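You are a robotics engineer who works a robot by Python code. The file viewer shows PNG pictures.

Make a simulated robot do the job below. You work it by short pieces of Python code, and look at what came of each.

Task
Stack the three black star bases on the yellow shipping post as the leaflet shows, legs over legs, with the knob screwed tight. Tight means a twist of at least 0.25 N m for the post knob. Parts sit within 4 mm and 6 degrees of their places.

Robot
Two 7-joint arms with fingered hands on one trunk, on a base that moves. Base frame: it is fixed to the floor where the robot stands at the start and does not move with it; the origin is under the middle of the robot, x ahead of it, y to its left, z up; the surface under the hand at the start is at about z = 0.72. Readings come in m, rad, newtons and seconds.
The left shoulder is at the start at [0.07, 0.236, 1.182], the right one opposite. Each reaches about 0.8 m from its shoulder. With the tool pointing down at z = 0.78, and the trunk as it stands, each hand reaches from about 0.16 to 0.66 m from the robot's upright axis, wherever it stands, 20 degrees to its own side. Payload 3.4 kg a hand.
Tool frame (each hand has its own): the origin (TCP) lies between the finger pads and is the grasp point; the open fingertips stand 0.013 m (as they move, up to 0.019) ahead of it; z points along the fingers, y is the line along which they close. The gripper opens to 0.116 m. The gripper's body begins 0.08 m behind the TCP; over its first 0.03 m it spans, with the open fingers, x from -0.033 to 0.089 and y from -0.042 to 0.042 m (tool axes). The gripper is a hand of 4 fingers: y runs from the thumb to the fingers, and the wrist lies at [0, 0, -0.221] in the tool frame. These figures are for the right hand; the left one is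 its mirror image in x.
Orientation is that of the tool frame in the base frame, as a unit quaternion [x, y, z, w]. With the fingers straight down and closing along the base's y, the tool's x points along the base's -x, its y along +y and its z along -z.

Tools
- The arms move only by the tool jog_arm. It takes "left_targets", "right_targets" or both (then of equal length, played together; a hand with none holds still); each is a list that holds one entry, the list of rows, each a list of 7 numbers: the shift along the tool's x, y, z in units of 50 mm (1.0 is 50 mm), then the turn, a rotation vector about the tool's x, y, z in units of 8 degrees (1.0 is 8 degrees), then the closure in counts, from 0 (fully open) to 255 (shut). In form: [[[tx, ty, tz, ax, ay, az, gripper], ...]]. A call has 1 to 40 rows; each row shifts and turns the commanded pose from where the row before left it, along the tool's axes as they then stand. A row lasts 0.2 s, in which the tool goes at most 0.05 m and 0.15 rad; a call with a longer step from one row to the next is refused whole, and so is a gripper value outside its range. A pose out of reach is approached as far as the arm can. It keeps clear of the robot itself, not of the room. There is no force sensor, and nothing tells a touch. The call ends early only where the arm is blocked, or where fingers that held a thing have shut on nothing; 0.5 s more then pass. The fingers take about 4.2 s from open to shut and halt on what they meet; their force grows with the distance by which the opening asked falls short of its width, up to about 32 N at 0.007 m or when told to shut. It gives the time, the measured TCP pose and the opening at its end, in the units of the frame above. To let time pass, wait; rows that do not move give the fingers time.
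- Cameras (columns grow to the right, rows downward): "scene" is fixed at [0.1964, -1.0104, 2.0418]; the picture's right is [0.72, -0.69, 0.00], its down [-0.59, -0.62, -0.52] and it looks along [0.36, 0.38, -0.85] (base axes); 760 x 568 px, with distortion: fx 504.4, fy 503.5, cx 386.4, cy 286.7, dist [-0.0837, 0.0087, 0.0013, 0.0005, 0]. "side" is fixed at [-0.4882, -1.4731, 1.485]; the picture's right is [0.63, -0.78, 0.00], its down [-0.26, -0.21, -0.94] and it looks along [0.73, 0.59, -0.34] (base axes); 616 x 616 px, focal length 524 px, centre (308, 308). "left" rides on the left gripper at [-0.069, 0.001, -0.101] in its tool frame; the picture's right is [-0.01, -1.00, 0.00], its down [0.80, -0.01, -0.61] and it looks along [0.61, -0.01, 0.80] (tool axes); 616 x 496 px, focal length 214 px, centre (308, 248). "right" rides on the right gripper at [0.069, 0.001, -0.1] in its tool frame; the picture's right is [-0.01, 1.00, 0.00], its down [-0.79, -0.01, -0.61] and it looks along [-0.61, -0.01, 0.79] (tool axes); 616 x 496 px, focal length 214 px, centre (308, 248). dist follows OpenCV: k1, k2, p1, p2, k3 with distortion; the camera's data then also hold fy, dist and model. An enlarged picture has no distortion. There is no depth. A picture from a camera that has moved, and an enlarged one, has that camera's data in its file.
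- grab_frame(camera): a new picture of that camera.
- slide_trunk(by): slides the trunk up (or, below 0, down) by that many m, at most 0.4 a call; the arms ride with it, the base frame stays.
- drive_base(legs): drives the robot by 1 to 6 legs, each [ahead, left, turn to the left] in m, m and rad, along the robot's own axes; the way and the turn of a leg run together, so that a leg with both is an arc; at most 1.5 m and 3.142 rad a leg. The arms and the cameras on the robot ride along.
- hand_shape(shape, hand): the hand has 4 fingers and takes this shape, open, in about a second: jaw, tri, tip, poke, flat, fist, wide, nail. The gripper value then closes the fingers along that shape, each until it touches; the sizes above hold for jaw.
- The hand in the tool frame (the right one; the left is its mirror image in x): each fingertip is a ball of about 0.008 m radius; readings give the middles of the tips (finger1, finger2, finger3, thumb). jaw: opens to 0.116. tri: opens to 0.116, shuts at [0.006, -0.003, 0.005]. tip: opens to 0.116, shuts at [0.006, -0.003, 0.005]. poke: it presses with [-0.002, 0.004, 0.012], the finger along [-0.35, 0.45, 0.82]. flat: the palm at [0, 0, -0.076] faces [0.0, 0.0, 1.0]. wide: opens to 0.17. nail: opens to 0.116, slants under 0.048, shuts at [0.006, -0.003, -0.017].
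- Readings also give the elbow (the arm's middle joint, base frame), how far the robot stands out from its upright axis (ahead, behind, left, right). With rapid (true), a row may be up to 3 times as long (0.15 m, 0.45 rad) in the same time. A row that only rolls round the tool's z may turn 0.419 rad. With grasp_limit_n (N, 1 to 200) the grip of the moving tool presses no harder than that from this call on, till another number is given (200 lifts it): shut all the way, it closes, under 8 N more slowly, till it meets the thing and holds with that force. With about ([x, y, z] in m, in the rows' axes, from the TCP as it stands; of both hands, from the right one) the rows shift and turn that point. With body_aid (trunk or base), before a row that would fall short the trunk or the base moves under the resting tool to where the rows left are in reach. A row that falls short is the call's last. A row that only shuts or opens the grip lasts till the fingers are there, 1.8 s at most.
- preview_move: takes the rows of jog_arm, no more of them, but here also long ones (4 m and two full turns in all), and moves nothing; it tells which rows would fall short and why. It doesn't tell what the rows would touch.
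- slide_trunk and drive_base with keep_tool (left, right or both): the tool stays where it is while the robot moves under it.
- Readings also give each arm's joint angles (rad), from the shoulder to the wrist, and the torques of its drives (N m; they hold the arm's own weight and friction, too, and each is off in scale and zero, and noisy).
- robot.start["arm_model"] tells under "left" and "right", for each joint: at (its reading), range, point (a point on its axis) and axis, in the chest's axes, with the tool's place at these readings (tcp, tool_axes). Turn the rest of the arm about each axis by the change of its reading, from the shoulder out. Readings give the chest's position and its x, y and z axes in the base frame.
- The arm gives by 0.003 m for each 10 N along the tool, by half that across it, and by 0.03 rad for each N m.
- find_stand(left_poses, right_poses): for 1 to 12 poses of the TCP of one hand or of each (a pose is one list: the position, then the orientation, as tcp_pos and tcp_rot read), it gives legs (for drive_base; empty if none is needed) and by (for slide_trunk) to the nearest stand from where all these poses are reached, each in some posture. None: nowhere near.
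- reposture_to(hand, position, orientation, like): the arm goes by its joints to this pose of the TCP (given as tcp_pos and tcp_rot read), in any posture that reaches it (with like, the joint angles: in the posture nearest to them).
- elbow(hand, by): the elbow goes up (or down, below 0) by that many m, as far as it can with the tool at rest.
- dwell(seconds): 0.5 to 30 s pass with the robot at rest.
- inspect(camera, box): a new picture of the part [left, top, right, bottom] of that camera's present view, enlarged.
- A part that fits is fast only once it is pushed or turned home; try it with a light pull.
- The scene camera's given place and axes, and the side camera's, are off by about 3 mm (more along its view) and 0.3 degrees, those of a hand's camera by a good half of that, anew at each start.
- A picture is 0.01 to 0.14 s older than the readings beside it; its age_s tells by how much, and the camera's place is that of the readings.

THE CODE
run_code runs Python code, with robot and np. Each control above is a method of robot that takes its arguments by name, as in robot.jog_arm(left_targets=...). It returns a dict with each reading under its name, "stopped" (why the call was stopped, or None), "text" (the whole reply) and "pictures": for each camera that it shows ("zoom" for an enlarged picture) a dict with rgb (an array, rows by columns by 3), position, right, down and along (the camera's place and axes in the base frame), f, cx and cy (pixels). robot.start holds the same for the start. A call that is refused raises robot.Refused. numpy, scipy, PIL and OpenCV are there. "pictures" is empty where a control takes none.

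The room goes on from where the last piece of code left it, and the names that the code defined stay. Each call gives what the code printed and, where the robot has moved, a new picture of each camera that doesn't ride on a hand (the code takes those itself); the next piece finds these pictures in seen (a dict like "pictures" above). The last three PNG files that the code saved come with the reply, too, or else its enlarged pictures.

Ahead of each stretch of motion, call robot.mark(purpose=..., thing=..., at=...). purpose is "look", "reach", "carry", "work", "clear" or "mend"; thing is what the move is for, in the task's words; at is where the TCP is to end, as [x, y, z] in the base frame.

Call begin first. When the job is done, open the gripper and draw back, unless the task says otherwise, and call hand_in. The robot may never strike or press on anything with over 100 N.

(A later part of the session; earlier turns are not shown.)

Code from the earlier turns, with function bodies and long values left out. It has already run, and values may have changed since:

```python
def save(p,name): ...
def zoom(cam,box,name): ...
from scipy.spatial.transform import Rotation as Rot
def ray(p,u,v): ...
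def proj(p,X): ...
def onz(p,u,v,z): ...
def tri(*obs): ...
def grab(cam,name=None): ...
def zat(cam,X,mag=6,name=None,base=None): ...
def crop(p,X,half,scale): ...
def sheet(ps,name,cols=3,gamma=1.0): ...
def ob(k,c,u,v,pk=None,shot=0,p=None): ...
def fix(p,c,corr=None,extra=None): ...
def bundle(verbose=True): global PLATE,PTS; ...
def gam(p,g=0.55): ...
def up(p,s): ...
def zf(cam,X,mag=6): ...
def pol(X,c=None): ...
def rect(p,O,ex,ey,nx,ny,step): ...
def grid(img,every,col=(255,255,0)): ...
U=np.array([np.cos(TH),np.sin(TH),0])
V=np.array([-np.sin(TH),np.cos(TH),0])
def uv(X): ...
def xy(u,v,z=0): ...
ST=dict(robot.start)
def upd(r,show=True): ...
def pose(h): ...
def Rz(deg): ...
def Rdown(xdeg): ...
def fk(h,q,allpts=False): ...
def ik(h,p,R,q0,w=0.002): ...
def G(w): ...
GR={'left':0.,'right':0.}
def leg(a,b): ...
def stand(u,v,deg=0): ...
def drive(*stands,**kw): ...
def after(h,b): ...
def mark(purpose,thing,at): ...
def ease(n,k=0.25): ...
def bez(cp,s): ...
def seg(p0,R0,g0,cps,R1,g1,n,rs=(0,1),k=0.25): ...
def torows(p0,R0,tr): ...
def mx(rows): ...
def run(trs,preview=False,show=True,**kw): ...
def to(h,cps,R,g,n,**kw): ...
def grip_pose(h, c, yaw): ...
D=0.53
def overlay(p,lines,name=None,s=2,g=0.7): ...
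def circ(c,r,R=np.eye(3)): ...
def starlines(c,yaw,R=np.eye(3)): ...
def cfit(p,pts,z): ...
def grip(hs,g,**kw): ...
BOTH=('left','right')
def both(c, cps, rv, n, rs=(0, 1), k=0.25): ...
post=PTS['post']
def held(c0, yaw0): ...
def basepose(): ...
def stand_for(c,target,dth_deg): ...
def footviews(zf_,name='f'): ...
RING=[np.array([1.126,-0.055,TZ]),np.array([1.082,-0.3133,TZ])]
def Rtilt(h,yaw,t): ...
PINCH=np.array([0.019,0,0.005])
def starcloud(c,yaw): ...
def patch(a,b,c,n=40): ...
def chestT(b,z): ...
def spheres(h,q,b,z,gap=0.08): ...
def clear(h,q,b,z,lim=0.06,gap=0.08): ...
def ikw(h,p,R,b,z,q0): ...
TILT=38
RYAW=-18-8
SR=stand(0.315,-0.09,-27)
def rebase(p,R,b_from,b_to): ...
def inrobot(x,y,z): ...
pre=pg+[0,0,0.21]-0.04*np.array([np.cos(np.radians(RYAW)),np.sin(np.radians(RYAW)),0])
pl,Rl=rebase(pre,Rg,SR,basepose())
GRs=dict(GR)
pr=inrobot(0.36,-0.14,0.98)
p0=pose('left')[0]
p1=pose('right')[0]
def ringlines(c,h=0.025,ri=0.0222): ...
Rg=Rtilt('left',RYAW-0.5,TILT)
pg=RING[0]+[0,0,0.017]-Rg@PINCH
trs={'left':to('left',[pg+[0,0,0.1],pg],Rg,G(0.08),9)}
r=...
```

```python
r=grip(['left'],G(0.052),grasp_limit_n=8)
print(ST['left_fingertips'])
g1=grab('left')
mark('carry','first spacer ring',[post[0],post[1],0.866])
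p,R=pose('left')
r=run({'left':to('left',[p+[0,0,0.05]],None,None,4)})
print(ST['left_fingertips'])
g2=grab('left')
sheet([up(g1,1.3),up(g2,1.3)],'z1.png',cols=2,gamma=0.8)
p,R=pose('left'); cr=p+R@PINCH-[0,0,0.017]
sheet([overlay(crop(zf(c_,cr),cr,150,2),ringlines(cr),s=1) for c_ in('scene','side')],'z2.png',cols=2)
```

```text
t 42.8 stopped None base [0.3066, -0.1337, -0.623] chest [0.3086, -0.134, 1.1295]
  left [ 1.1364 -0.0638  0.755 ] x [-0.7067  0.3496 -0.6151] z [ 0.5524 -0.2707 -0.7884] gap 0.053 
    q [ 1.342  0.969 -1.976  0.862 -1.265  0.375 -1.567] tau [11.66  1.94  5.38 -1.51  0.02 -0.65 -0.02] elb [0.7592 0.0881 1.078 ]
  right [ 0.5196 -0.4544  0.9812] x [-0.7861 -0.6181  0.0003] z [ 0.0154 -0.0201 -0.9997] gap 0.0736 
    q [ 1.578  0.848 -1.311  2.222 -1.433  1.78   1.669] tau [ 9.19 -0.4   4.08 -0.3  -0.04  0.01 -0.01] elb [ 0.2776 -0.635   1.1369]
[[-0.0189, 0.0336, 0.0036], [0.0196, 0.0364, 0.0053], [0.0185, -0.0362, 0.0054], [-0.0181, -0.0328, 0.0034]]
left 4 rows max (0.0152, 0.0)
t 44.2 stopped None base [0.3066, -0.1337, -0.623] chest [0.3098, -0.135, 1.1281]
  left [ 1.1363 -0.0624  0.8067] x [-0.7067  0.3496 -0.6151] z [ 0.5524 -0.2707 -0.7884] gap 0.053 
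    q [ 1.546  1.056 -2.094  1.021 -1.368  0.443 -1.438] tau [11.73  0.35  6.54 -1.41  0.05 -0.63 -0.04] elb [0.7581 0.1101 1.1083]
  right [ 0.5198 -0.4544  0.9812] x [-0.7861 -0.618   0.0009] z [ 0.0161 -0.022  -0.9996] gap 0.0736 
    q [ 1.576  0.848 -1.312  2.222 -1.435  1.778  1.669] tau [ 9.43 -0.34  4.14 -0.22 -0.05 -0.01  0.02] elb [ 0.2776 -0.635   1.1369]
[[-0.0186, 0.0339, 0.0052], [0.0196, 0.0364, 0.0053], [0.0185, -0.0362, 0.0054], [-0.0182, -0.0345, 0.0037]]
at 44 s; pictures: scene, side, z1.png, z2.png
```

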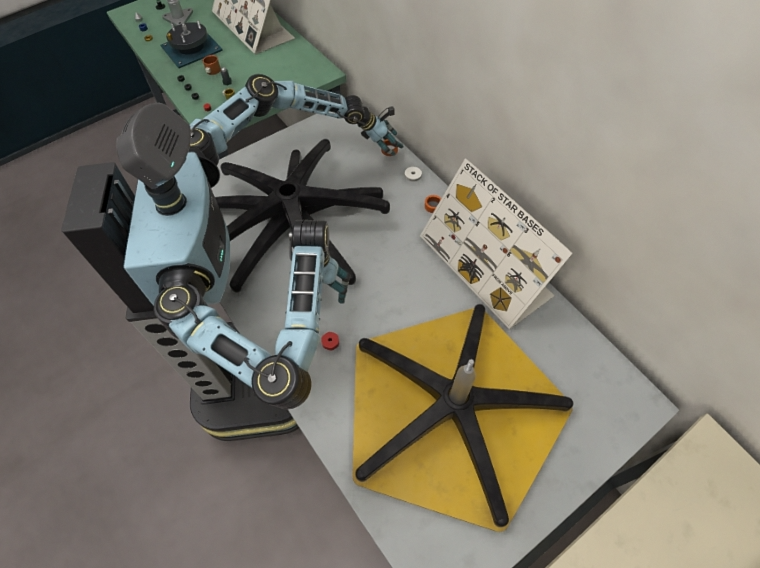

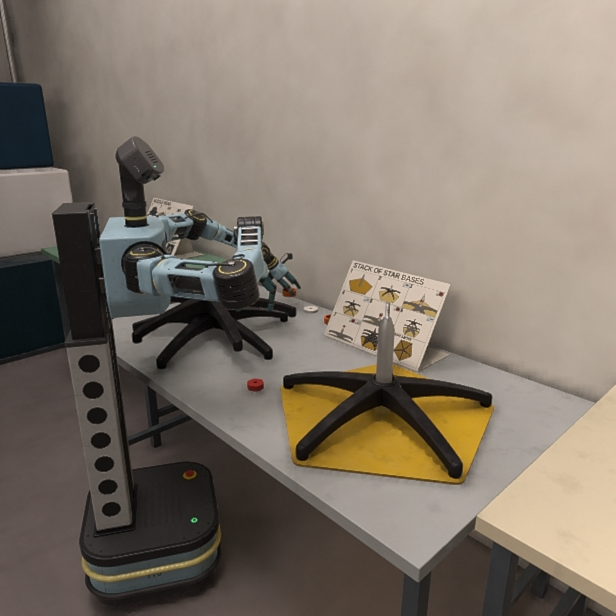

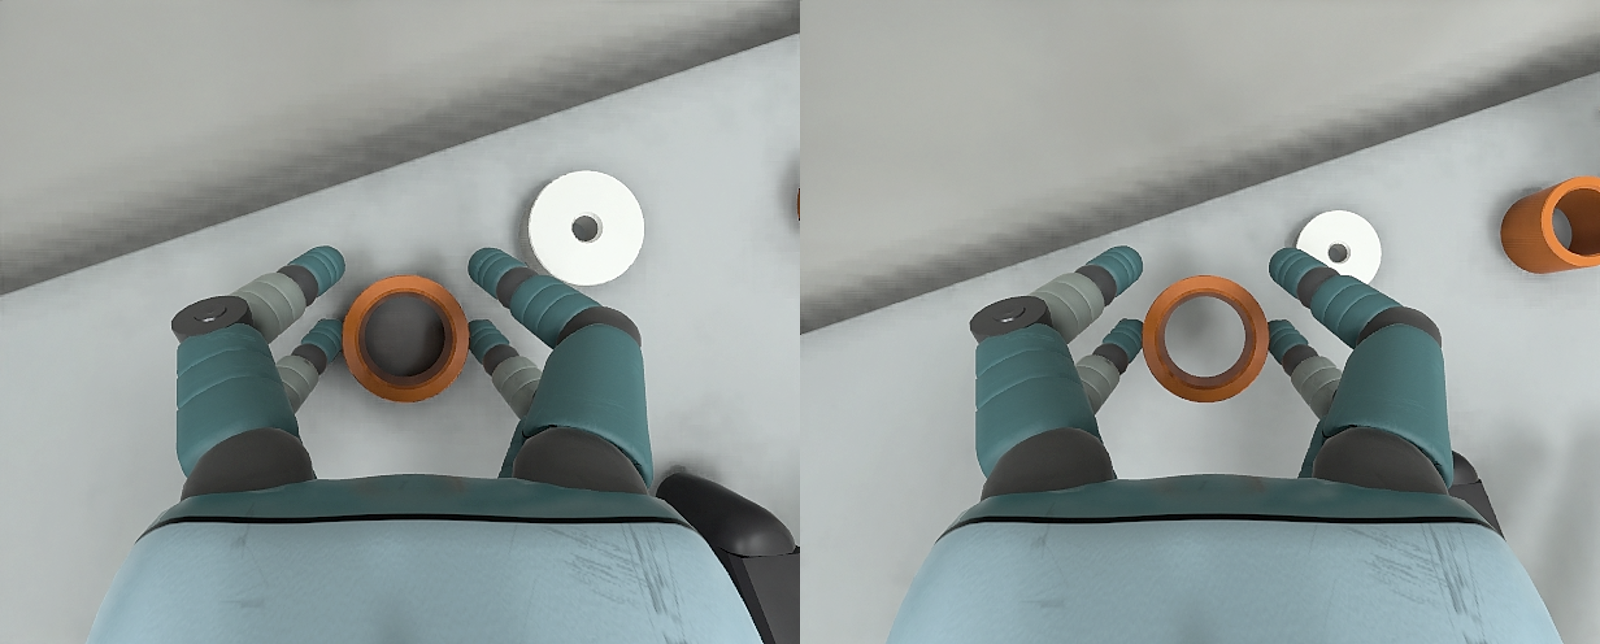

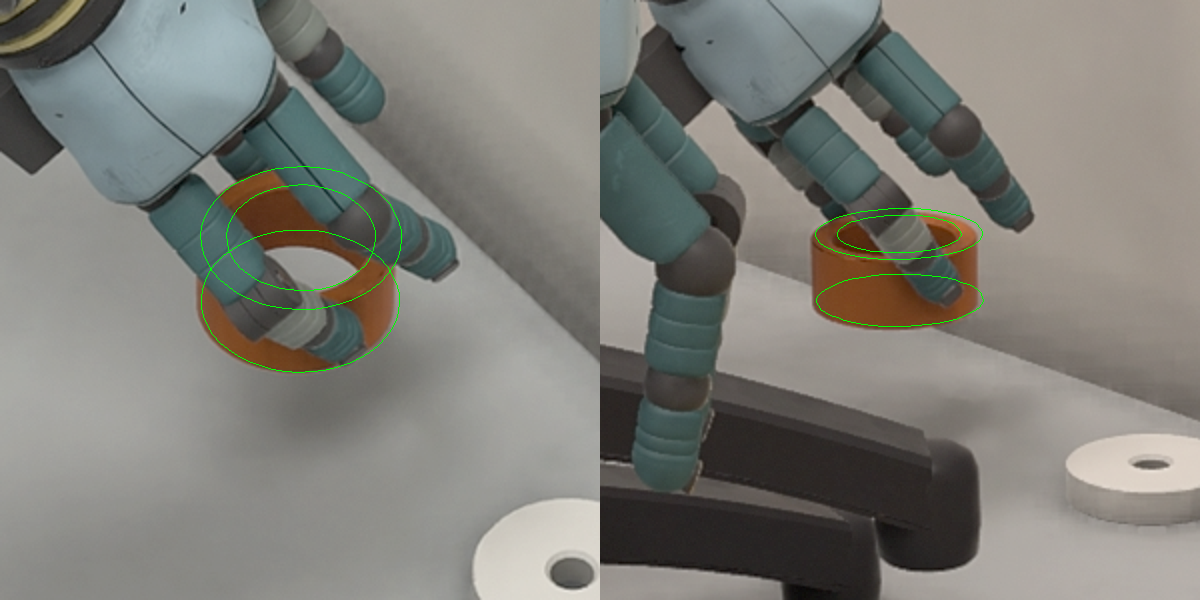

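```python
def slide_profile(zend,t0=38,t1=66):
    # pinch heights and tilts down the post
    zs=[1.08,1.05,1.02,0.99,0.972,0.962,0.954,0.945,0.935]; ts=[t0]*5+list(np.linspace(t0,t1,5)[1:])
    z=0.935
    while z-0.022>zend: z-=0.022; zs.append(z); ts.append(t1)
    return zs+[zend],ts+[t1]
q_now=np.array(ST['left_joint angles'])
for (su,sv,sh),yaw in [((0.24,-0.47,-25),-90),((0.24,-0.47,-25),-100),((0.22,-0.47,-20),-90),((0.22,-0.55,-20),-90),((0.20,-0.55,-15),-80),((0.20,-0.6,-15),-85)]:
    b=stand(su,sv,sh); q=np.array([2.1,0.5,-1.9,1.4,-1.2,0.95,-1.3]); print((su,sv,sh),yaw)
    zs,ts=slide_profile(0.849)
    for i,(zz,tl) in enumerate(zip(zs,ts)):
        R=Rtilt('left',yaw-8,tl); p=np.array([post[0],post[1],zz])-R@PINCH
        q,e=ikw('left',p,R,b,1.129,q); t,Rc=chestT(b,1.129)
        if i in(0,4,6,8,len(zs)-1): print('  ',round(zz,3),tl,np.round(q,2),round(e,4),uv(t+Rc@fk('left',q,True)[2][3]),clear('left',q,b,1.129,0.03,0.055))
```

```text
(0.24, -0.47, -25) -90
   1.08 38 [ 1.99  0.37 -1.72  1.37 -1.08  1.   -1.74] 0.0 [ 0.6554 -0.3238  1.2342] []
   0.972 38 [ 1.85  0.4  -1.84  1.49 -1.21  0.78 -1.7 ] 0.0 [ 0.6688 -0.3206  1.1952] [('wrist', 'post', 0.015), ('fing', 'post', 0.006)]
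   0.954 52.0 [ 1.75  0.55 -1.86  1.66 -1.32  0.46 -1.72] 0.0 [ 0.6766 -0.2806  1.1654] [('cam', 'post', 0.023), ('fing', 'post', 0.006)]
   0.935 66.0 [ 1.53  0.66 -1.78  1.72 -1.33  0.2  -1.9 ] 0.0 [ 0.6765 -0.2511  1.1148] [('fing', 'post', 0.006)]
   0.849 66 [ 1.23  0.62 -1.65  1.59 -1.27  0.18 -2.2 ] 0.0 [ 0.6651 -0.2583  1.0471] [('cam', 'post', 0.018), ('fing', 'post', 0.006), ('fing', 'star1', 0.01)]
(0.24, -0.47, -25) -100
   1.08 38 [ 1.92  0.35 -1.65  1.27 -1.01  1.09 -1.99] 0.0 [ 0.6595 -0.3324  1.2199] []
   0.972 38 [ 1.77  0.39 -1.75  1.39 -1.11  0.88 -2.  ] 0.0 [ 0.6721 -0.325   1.1769] [('wrist', 'post', 0.015), ('fing', 'post', 0.007)]
   0.954 52.0 [ 1.61  0.55 -1.69  1.53 -1.1   0.64 -2.14] 0.0 [ 0.679  -0.2844  1.1357] [('cam', 'post', 0.023), ('fing', 'post', 0.007)]
   0.935 66.0 [ 1.33  0.64 -1.51  1.57 -0.98  0.49 -2.45] 0.0 [ 0.672  -0.2563  1.0747] [('fing', 'post', 0.007)]
   0.849 66 [ 1.11  0.57 -1.45  1.44 -0.94  0.48 -2.69] 0.0 [ 0.6572 -0.267   1.0233] [('cam', 'post', 0.018), ('fing', 'post', 0.007), ('fing', 'star1', 0.01)]
(0.22, -0.47, -20) -90
   1.08 38 [ 1.93  0.19 -1.67  1.14 -1.04  1.05 -1.88] 0.0 [ 0.6174 -0.3368  1.224 ] []
   0.972 38 [ 1.78  0.24 -1.78  1.27 -1.14  0.84 -1.87] 0.0 [ 0.6314 -0.3289  1.1815] [('wrist', 'post', 0.015), ('fing', 'post', 0.006)]
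   0.954 52.0 [ 1.66  0.4  -1.76  1.46 -1.19  0.55 -1.93] 0.0 [ 0.6415 -0.2855  1.1475] [('cam', 'post', 0.023), ('fing', 'post', 0.006)]
   0.935 66.0 [ 1.41  0.51 -1.62  1.53 -1.15  0.34 -2.18] 0.0 [ 0.6387 -0.2546  1.0878] [('fing', 'post', 0.006)]
   0.849 66 [ 1.16  0.45 -1.52  1.39 -1.11  0.33 -2.45] 0.0 [ 0.6226 -0.2649  1.027 ] [('cam', 'post', 0.018), ('fing', 'post', 0.006), ('fing', 'star1', 0.01)]
(0.22, -0.55, -20) -90
   1.08 38 [ 1.98  0.49 -1.7   1.47 -1.04  1.04 -1.86] 0.0 [ 0.6236 -0.334   1.2274] []
   0.972 38 [ 1.83  0.53 -1.81  1.58 -1.17  0.82 -1.85] 0.0 [ 0.6351 -0.3282  1.1877] [('wrist', 'post', 0.015), ('fing', 'post', 0.006)]
   0.954 52.0 [ 1.68  0.69 -1.77  1.71 -1.19  0.55 -1.97] 0.0 [ 0.634  -0.288   1.1493] [('cam', 'post', 0.023), ('fing', 'post', 0.006)]
   0.935 66.0 [ 1.38  0.79 -1.6   1.75 -1.06  0.37 -2.31] 0.0 [ 0.6233 -0.2598  1.0889] [('fing', 'post', 0.006)]
   0.849 66 [ 1.12  0.73 -1.51  1.62 -1.01  0.35 -2.58] 0.0 [ 0.6121 -0.2707  1.0337] [('cam', 'post', 0.018), ('fing', 'post', 0.006), ('fing', 'star1', 0.01)]
(0.2, -0.55, -15) -80
   1.08 38 [ 1.99  0.34 -1.72  1.34 -1.08  1.   -1.74] 0.0 [ 0.5838 -0.3421  1.234 ] []
   0.972 38 [ 1.85  0.37 -1.84  1.46 -1.21  0.78 -1.7 ] 0.0 [ 0.5967 -0.3366  1.1948] [('wrist', 'post', 0.015), ('fing', 'post', 0.006)]
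   0.954 52.0 [ 1.75  0.52 -1.86  1.63 -1.32  0.46 -1.71] 0.0 [ 0.5985 -0.2956  1.1658] [('cam', 'post', 0.023), ('fing', 'post', 0.006)]
   0.935 66.0 [ 1.54  0.63 -1.8   1.7  -1.34  0.19 -1.87] 0.0 [ 0.5943 -0.2666  1.1167] [('fing', 'post', 0.006)]
   0.849 66 [ 1.24  0.59 -1.67  1.57 -1.29  0.17 -2.17] 0.0 [ 0.5842 -0.2753  1.0479] [('cam', 'post', 0.017), ('fing', 'post', 0.006), ('fing', 'star1', 0.01)]
(0.2, -0.6, -15) -85
   1.08 38 [ 1.98  0.51 -1.7   1.46 -1.04  1.05 -1.88] 0.0 [ 0.5834 -0.347   1.226 ] []
   0.972 38 [ 1.83  0.54 -1.81  1.57 -1.16  0.83 -1.88] 0.0 [ 0.5939 -0.3397  1.1861] [('wrist', 'post', 0.015), ('fing', 'post', 0.006)]
   0.954 52.0 [ 1.67  0.7  -1.76  1.7  -1.17  0.57 -2.01] 0.0 [ 0.5888 -0.2999  1.1473] [('cam', 'post', 0.023), ('fing', 'post', 0.006)]
   0.935 66.0 [ 1.37  0.8  -1.58  1.74 -1.03  0.39 -2.34] 0.0 [ 0.575  -0.2733  1.0873] [('fing', 'post', 0.006)]
   0.849 66 [ 1.11  0.73 -1.5   1.61 -0.98  0.37 -2.62] 0.0 [ 0.5651 -0.2855  1.0333] [('cam', 'post', 0.017), ('fing', 'post', 0.006), ('fing', 'star1', 0.01)]
at 44 s; pictures: none, as the robot has not moved
```

```python
SP=stand(0.22,-0.47,-20); PY=-98
Rp=Rtilt('left',PY,TILT); pp=np.array([post[0],post[1],1.085])-Rp@PINCH
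pl,Rl=rebase(pp,Rp,SP,basepose())
p,R=pose('left')
trs={'left':to('left',[p+[-0.03,0,0.27],pl+[0.1,0.15,0.0],pl],Rl,None,20,rs=(0.1,1),k=0.15)}
# preview also the slide
zs,ts=slide_profile(0.849); tr2=[]
for zz,tl in zip(zs,ts):
    R_=Rtilt('left',PY,tl); tr2.append((*rebase(np.array([post[0],post[1],zz])-R_@PINCH,R_,SP,basepose()),GR['left']))
r=run({'left':trs['left']+tr2},preview=True)
if 'every row is in reach' in r['text']:
    r=run(trs)
    r=drive(SP)
    p,R=pose('left'); cr=p+R@PINCH-[0,0,0.017]; print(cr-post)
    sheet([overlay(crop(zf(c_,cr),cr,200,1.5),ringlines(cr)+[post],s=1) for c_ in('scene','side')],'z2.png',cols=2)
    q=overlay(fix(grab('left'),'left'),ringlines(cr)+[post],'z1.png')
```

```text
left 33 rows max (0.043, 0.122)
every row is in reach
left fingertips at the last pose, as now bent (base frame): [[0.746, -0.556, 0.883], [0.752, -0.541, 0.848], [0.683, -0.522, 0.848], [0.681, -0.536, 0.883]]
left 20 rows max (0.043, 0.086)
t 49.4 stopped None base [0.3066, -0.1337, -0.623] chest [0.3077, -0.1353, 1.1285]
  left [ 0.7142 -0.541   1.1027] x [ 0.2141  0.7542 -0.6208] z [-0.1695 -0.5972 -0.784 ] gap 0.0528 
    q [ 1.941  0.211 -1.648  1.161 -1.054  1.068 -1.869] tau [13.76  1.33  7.26 -1.29  0.18 -0.6  -0.04] elb [ 0.7213 -0.1064  1.2252]
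  right [ 0.5185 -0.4557  0.9805] x [-0.7861 -0.618   0.0015] z [ 0.0129 -0.0188 -0.9997] gap 0.0736 
    q [ 1.578  0.848 -1.309  2.222 -1.431  1.782  1.669] tau [ 9.35 -0.45  4.15 -0.39 -0.07  0.    0.01] elb [ 0.2813 -0.6339  1.135 ]
legs [[0.06014458279380161, -0.38944760296533215, 0.13353706271738974]] target [ 0.1524 -0.496  -0.4887]
t 52.7 stopped None base [0.1566, -0.4867, -0.486] chest [0.1616, -0.4872, 1.1265]
  left [ 0.6202 -0.8329  1.1016] x [ 0.1075  0.7782 -0.6187] z [-0.0821 -0.6133 -0.7856] gap 0.0524 
    q [ 1.943  0.209 -1.648  1.157 -1.054  1.073 -1.871] tau [13.99  1.03  7.25 -1.44  0.17 -0.63 -0.01] elb [ 0.5688 -0.3997  1.2261]
  right [ 0.4127 -0.7741  0.9816] x [-0.6927 -0.7212  0.0013] z [ 0.016  -0.0171 -0.9997] gap 0.0736 
    q [ 1.578  0.848 -1.309  2.222 -1.431  1.782  1.669] tau [ 9.35 -0.92  4.01 -0.51 -0.04  0.04 -0.01] elb [ 0.2021 -0.9835  1.1327]
[0.0076 0.0154 0.0211]
at 53 s; pictures: scene, side, z2.png, z1.png
```

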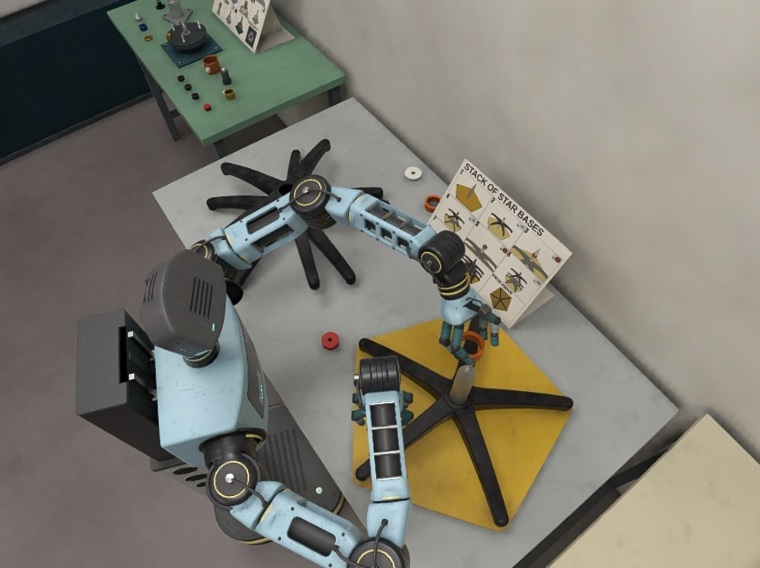

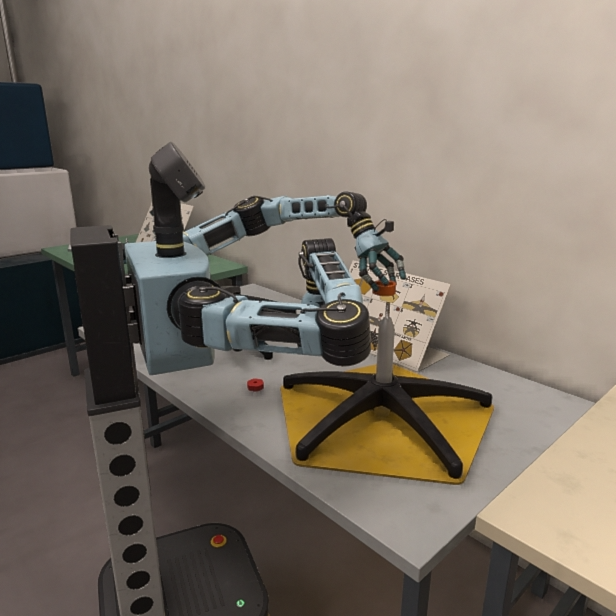

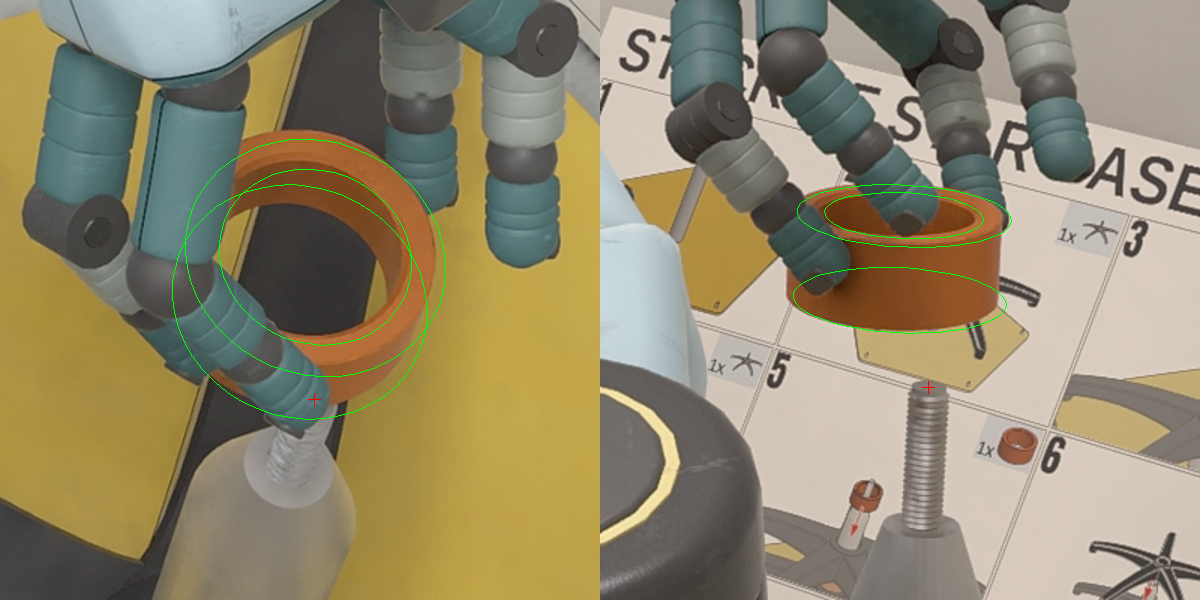

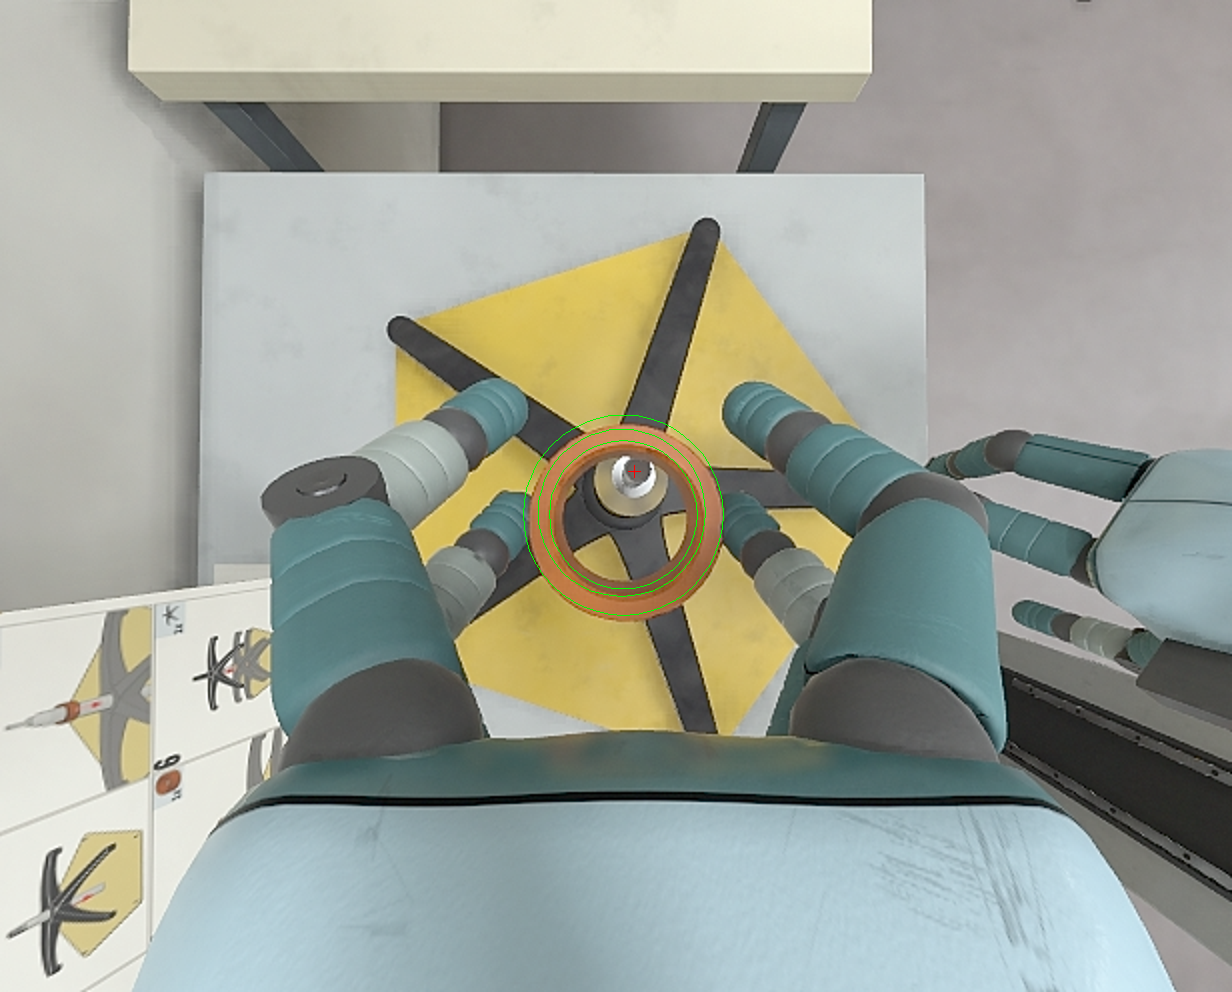

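```python
p,R=pose('left')
RC=R.T@(cr+[0.0003,0.003,0.017]-p)   # ring axis at pinch height, in the tool frame
print(RC)
t=np.array([post[0],post[1],0])-R@RC
r=run({'left':to('left',[t+[0,0,1.075],t+[0,0,1.06],t+[0,0,1.0]],None,None,7)})
p,R=pose('left'); cr=p+R@RC-[0,0,0.017]; print(cr-post)
ideal=np.array([post[0],post[1],cr[2]])
sheet([overlay(crop(zf(c_,cr),cr,200,1.5),ringlines(ideal)+[post],s=1) for c_ in('scene','side')],'z2.png',cols=2)
q=overlay(zf('left',cr,3),ringlines(ideal)+[post],'z1.png',s=1.5)
```

```text
[ 0.0214 -0.0001  0.0031]
left 7 rows max (0.0158, 0.0)
t 54.7 stopped None base [0.1566, -0.4867, -0.486] chest [0.1616, -0.4874, 1.1265]
  left [ 0.6116 -0.8499  1.0153] x [ 0.1075  0.7782 -0.6187] z [-0.0821 -0.6133 -0.7856] gap 0.0523 
    q [ 1.81   0.187 -1.719  1.22  -1.152  0.906 -1.841] tau [14.5   0.63  7.68 -1.11  0.14 -0.62  0.  ] elb [ 0.5772 -0.414   1.1897]
  right [ 0.4126 -0.7742  0.9816] x [-0.6927 -0.7212  0.0013] z [ 0.016  -0.0171 -0.9997] gap 0.0736 
    q [ 1.578  0.848 -1.309  2.224 -1.431  1.782  1.67 ] tau [ 9.14 -0.88  4.08 -0.39 -0.05  0.01 -0.03] elb [ 0.2021 -0.9835  1.1327]
[-0.0007  0.0014 -0.0652]
at 55 s; pictures: scene, side, z2.png, z1.png
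```

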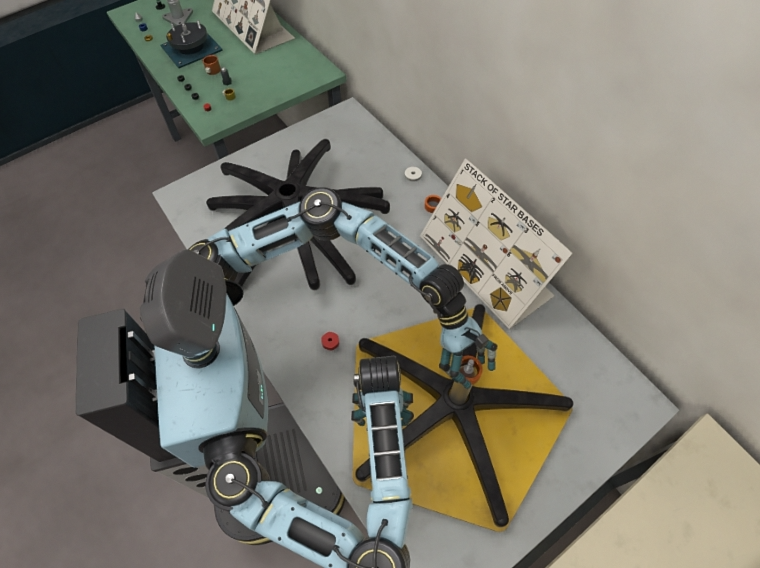

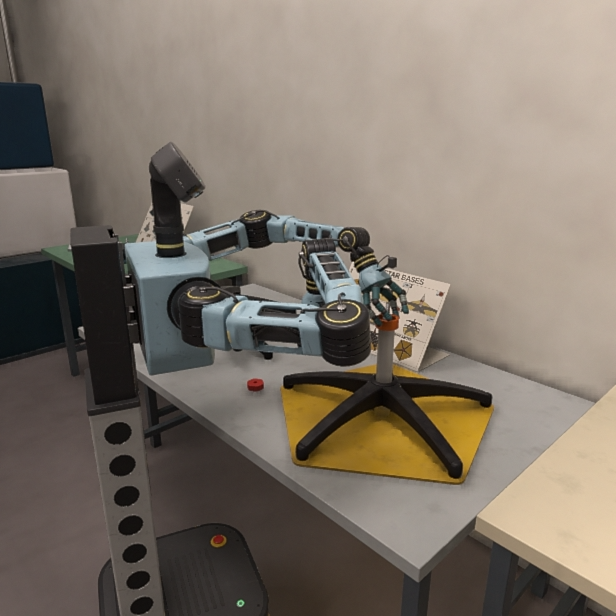

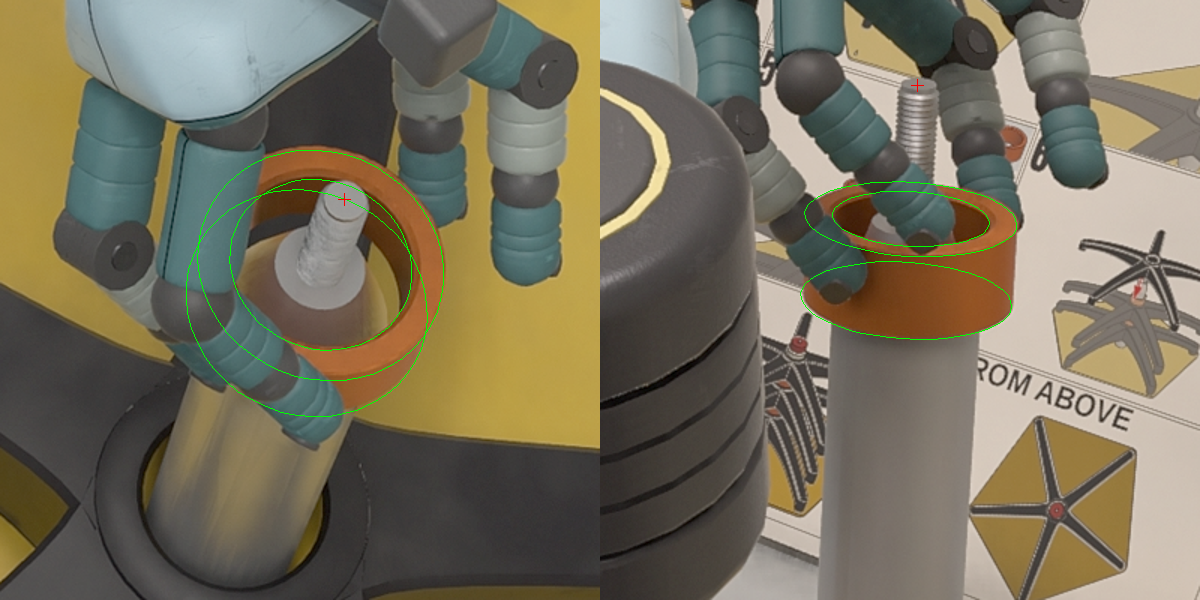

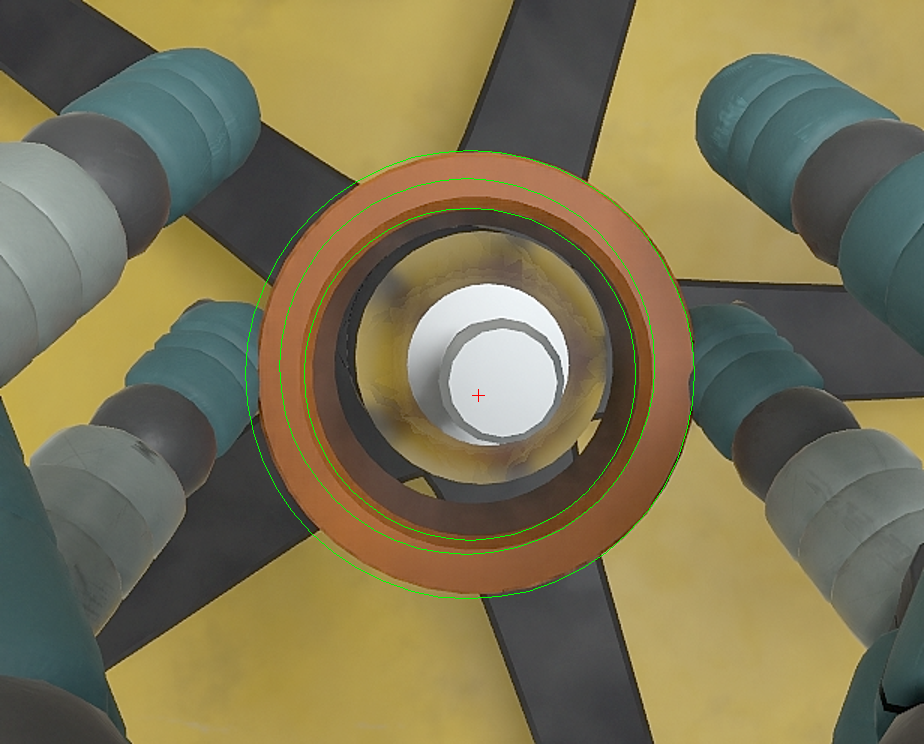

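```python
p,R=pose('left'); PV=(PINCH+RC)/2; c0=p+R@PV-0.0007*U-0.0007*V
def slide_tr(c0,R,prof):
    tr=[]
    for zz,dt in prof:
        R_=R@Rot.from_euler('y',-dt,degrees=True).as_matrix()
        tr.append((np.array([c0[0],c0[1],zz])-R_@PV,R_,GR['left']))
    return tr
prof=[(0.994,0),(0.985,0),(0.976,0),(0.968,2),(0.961,7),(0.954,13),(0.946,19),(0.937,24),(0.928,28)]
tr=slide_tr(c0,R,prof); print(tr[-1][1][:,2])
r=run({'left':tr})
p,R=pose('left'); cr=p+R@PV-[0,0,0.017]; print(cr-post,c0-post,ST['left_fingertips'])
ideal=np.array([post[0],post[1],cr[2]])
sheet([overlay(crop(zf(c_,cr+[0,0,0.04],4),cr+[0,0,0.04],250,1.4),ringlines(ideal)+[post],s=1) for c_ in('scene','side')],'z2.png',cols=2)
q=overlay(fix(grab('left'),'left'),ringlines(ideal),'z1.png',s=1.5)
```

```text
[-0.1229 -0.9068 -0.4032]
left 9 rows max (0.009, 0.105)
t 57.1 stopped None base [0.1566, -0.4868, -0.486] chest [0.161, -0.4877, 1.1282]
  left [ 0.6126 -0.8427  0.9491] x [ 0.0537  0.3994 -0.9152] z [-0.1243 -0.9067 -0.403 ] gap 0.0522 
    q [ 1.414  0.463 -1.634  1.51  -1.211  0.312 -2.11 ] tau [12.35  0.36  7.66  1.34  0.18 -0.37 -0.01] elb [ 0.601  -0.3419  1.0832]
  right [ 0.4126 -0.7741  0.9816] x [-0.6927 -0.7212  0.0013] z [ 0.016  -0.0171 -0.9997] gap 0.0736 
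    q [ 1.576  0.848 -1.311  2.224 -1.435  1.778  1.669] tau [ 9.41 -1.07  4.04 -0.41 -0.06  0.01 -0.01] elb [ 0.2052 -0.9851  1.1392]
[-0.0011 -0.0017 -0.1359] [-0.0016 -0.0007 -0.0482] [[-0.0186, 0.0339, 0.0052], [0.0192, 0.035, 0.0048], [0.0188, -0.0344, 0.0052], [-0.0182, -0.0345, 0.0037]]
at 57 s; pictures: scene, side, z2.png, z1.png
```

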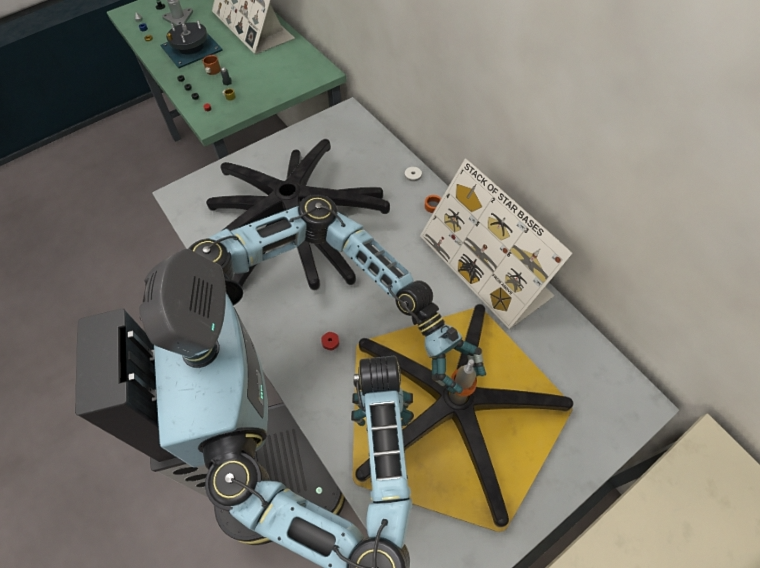

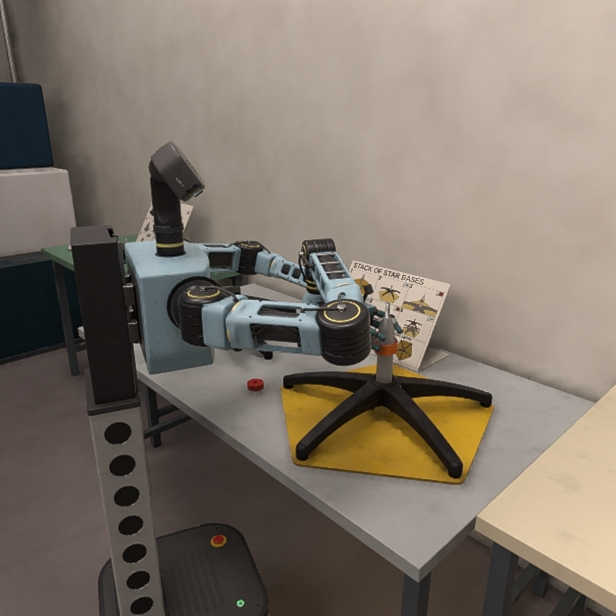

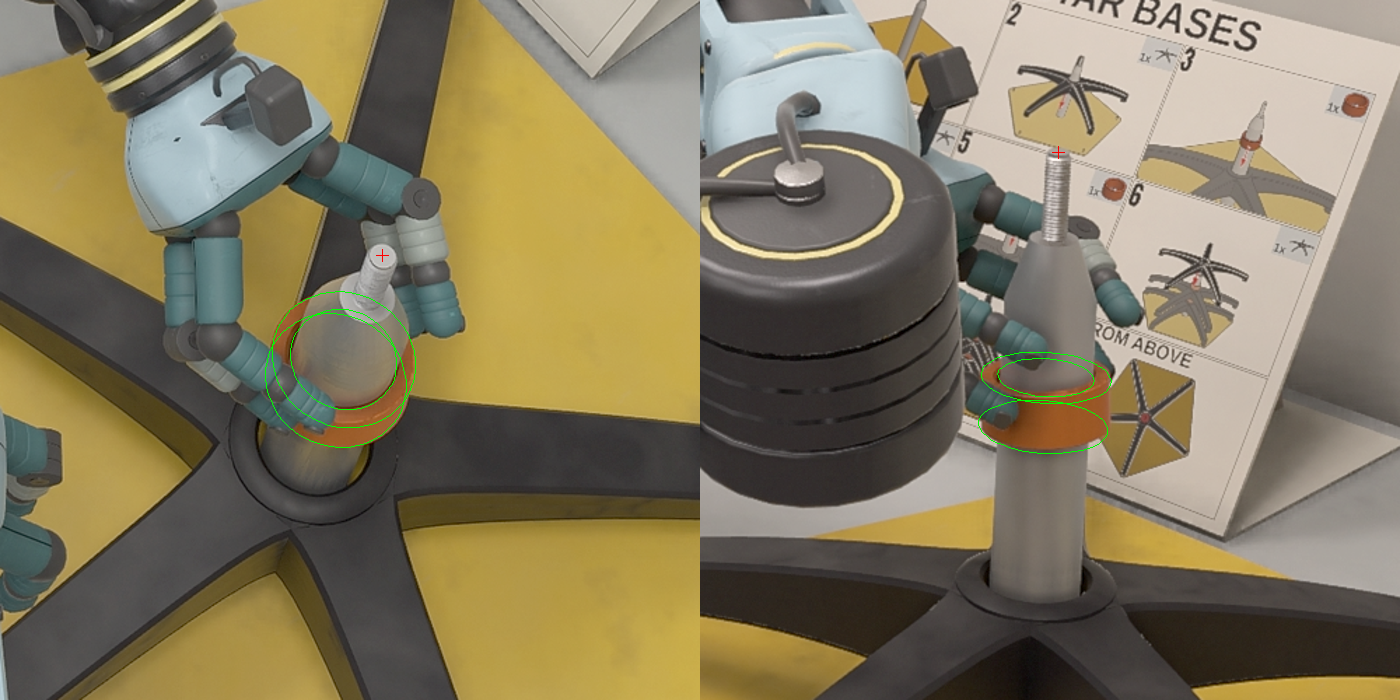

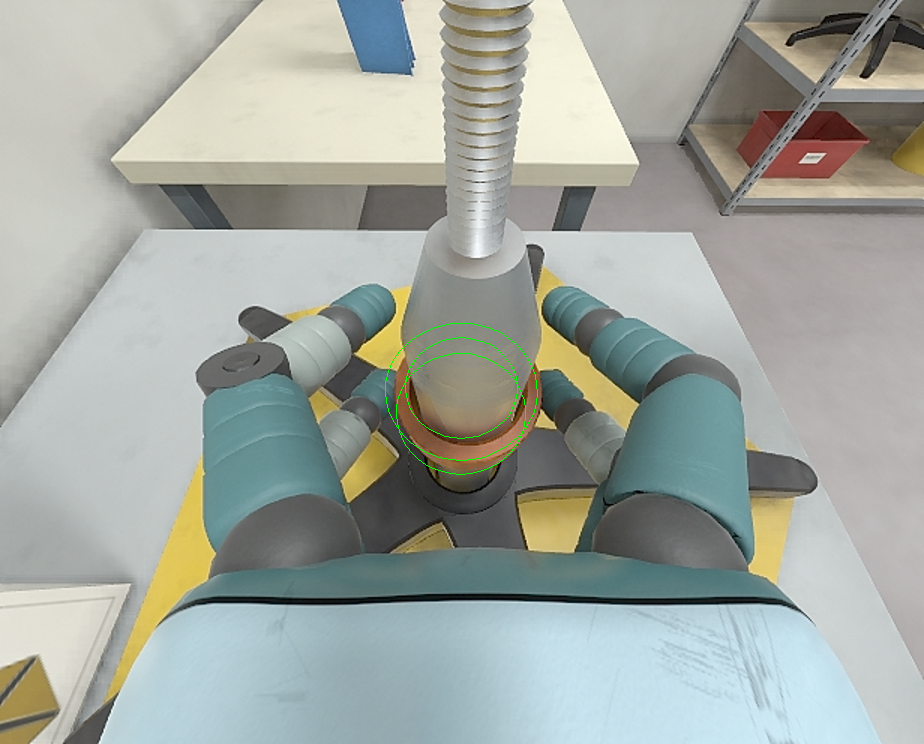

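```python
p,R=pose('left')
r=run({'left':to('left',[p+[0,0.0005,-0.081]],None,None,6)})
p,R=pose('left'); cr=p+R@PV-[0,0,0.017]; print(cr)
ideal=np.array([post[0],post[1],0.831])
sheet([overlay(crop(zf(c_,cr),cr,150,2),ringlines(ideal),s=1) for c_ in('scene','side')],'z2.png',cols=2)
A=up(gam(zf('scene',[0.72,-0.06,0.82],2.8),0.55),1.6)
q=overlay(A,starlines(np.array([0.699,-0.048,0.886]),-7.5),'z1.png',s=1,g=1)
```

```text
left 6 rows max (0.0163, 0.0)
t 58.6 stopped None base [0.1567, -0.4867, -0.486] chest [0.1606, -0.4874, 1.1283]
  left [ 0.6123 -0.8425  0.8688] x [ 0.0516  0.3977 -0.916 ] z [-0.1248 -0.9075 -0.4011] gap 0.0522 
    q [ 1.161  0.408 -1.524  1.375 -1.175  0.318 -2.386] tau [ 9.64  0.58  4.48  1.37 -0.07  0.33  0.02] elb [ 0.5825 -0.3488  1.0243]
  right [ 0.4124 -0.7738  0.9819] x [-0.6927 -0.7212  0.0002] z [ 0.0186 -0.0182 -0.9997] gap 0.0736 
    q [ 1.576  0.848 -1.311  2.224 -1.435  1.778  1.669] tau [ 8.73 -0.49  3.94 -0.43 -0.14 -0.01 -0.03] elb [ 0.2052 -0.9851  1.1392]
[ 0.6128 -0.8382  0.8317]
at 59 s; pictures: scene, side, z2.png, z1.png
```

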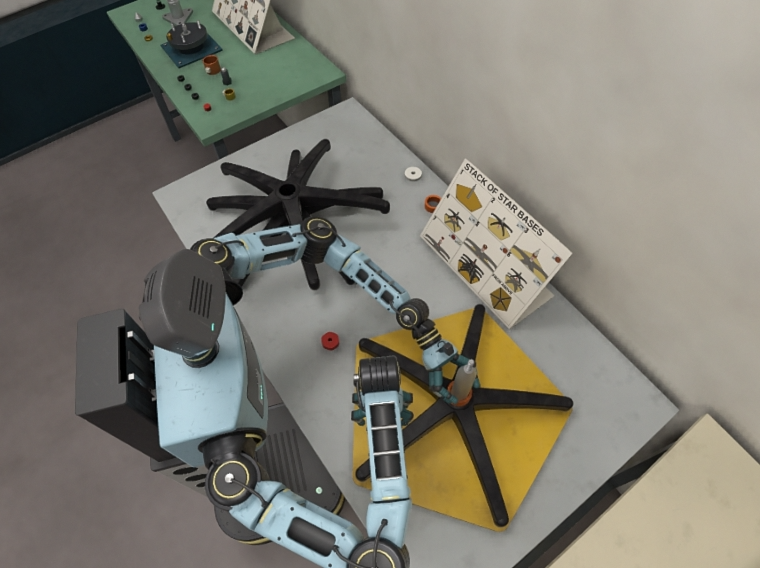

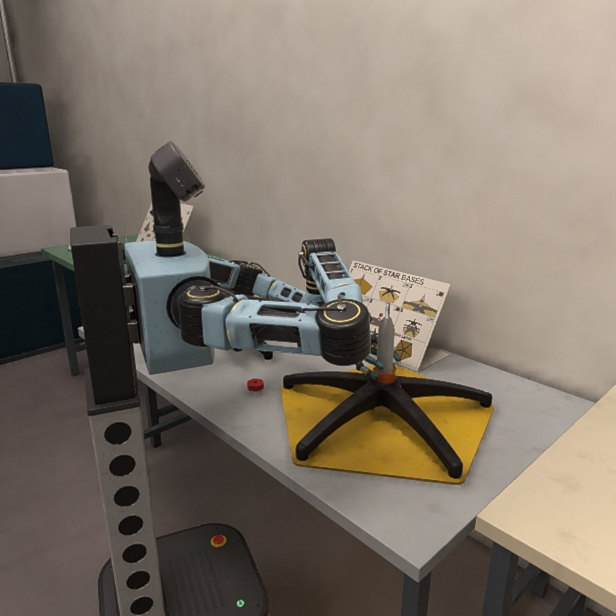

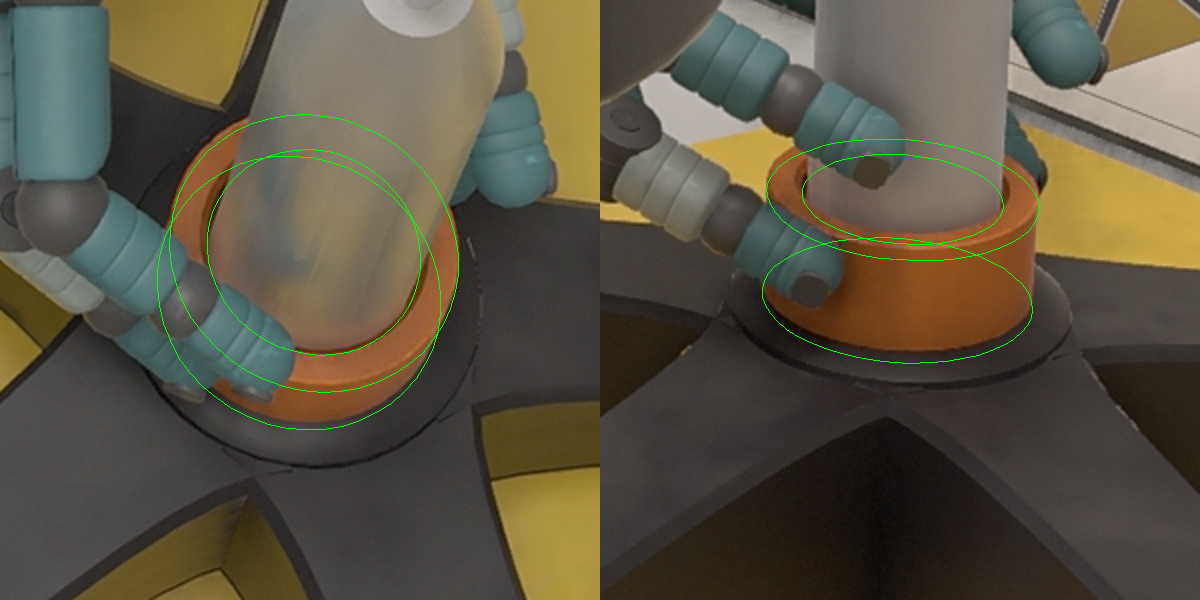

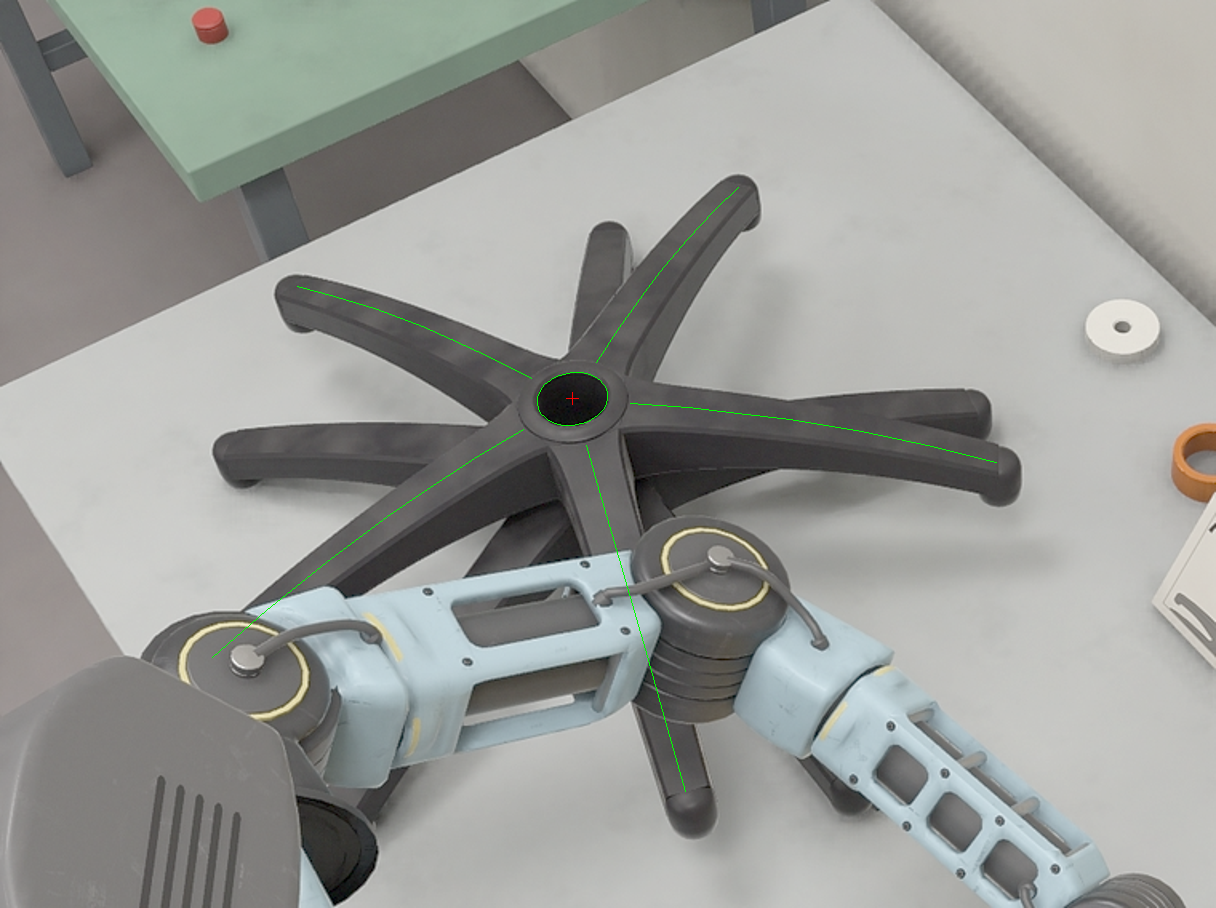

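```python
hub2=np.array([0.699,-0.048,0.886]); yaw2=-7.3
SS=stand(0.6983-D,0.049)
pg,Rg=grip_pose('left',hub2,yaw2)
pl,Rl=rebase(pg+[0,0,0.11],Rg,SS,basepose()); print(uv(pl))
mark('clear','first spacer ring',pl)
r=grip(['left'],G(0.075))
p,R=pose('left')
trs={'left':to('left',[p+0.09*V+[0,0,0.025],pl],Rl,None,27,rs=(0.17,1),k=0.1)}
r=run(trs,preview=True)
print(np.array([np.r_[uv(t[0]),uv(-t[1][:,0])] for t in trs['left']])[::2])
sheet([overlay(crop(zf(c_,ideal),ideal,150,2),ringlines(ideal),s=1) for c_ in('scene','side')],'z2.png',cols=2)
```

```text
[ 0.7248 -0.514   0.964 ]
t 61.5 stopped None base [0.1566, -0.4867, -0.486] chest [0.1611, -0.4875, 1.1282]
  left [ 0.6116 -0.842   0.8686] x [ 0.0515  0.4006 -0.9148] z [-0.1278 -0.9059 -0.4038] gap 0.0742 
    q [ 1.161  0.407 -1.527  1.374 -1.176  0.316 -2.382] tau [13.84 -1.26  7.44  2.49  0.12 -0.7   0.05] elb [ 0.5843 -0.3452  1.0247]
  right [ 0.4128 -0.774   0.9817] x [-0.6927 -0.7212  0.0002] z [ 0.0186 -0.0182 -0.9997] gap 0.0736 
    q [ 1.576  0.848 -1.311  2.224 -1.435  1.778  1.669] tau [ 9.32 -0.76  4.16 -0.3  -0.04  0.01 -0.02] elb [ 0.2052 -0.9851  1.1392]
left 27 rows max (0.0101, 0.15)
every row is in reach
left fingertips at the last pose, as now bent (base frame): [[0.604, -0.584, 0.958], [0.598, -0.621, 0.958], [0.687, -0.635, 0.958], [0.693, -0.599, 0.959]]
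[[ 0.7228 -0.7454  0.8695  0.0048 -0.4038  0.9148]
 [ 0.7229 -0.7289  0.8744  0.0048 -0.4038  0.9148]
 [ 0.7229 -0.7097  0.8807  0.0048 -0.4038  0.9148]
 [ 0.723  -0.6906  0.8874  0.2254 -0.3796  0.8973]
 [ 0.7231 -0.6716  0.8945  0.4542 -0.2953  0.8405]
 [ 0.7233 -0.6528  0.9018  0.6428 -0.158   0.7496]
 [ 0.7234 -0.634   0.9095  0.7743  0.02    0.6325]
 [ 0.7236 -0.6154  0.9173  0.837   0.2228  0.4999]
 [ 0.7238 -0.5969  0.9254  0.8252  0.4324  0.3634]
 [ 0.724  -0.5784  0.9337  0.7401  0.63    0.2353]
 [ 0.7242 -0.56    0.9421  0.5893  0.7979  0.1271]
 [ 0.7244 -0.5417  0.9507  0.3861  0.9212  0.0483]
 [ 0.7247 -0.5234  0.9594  0.1488  0.9889  0.0061]
 [ 0.7248 -0.514   0.964   0.0187  0.9998 -0.    ]]
at 61 s; pictures: scene, side, z2.png
```

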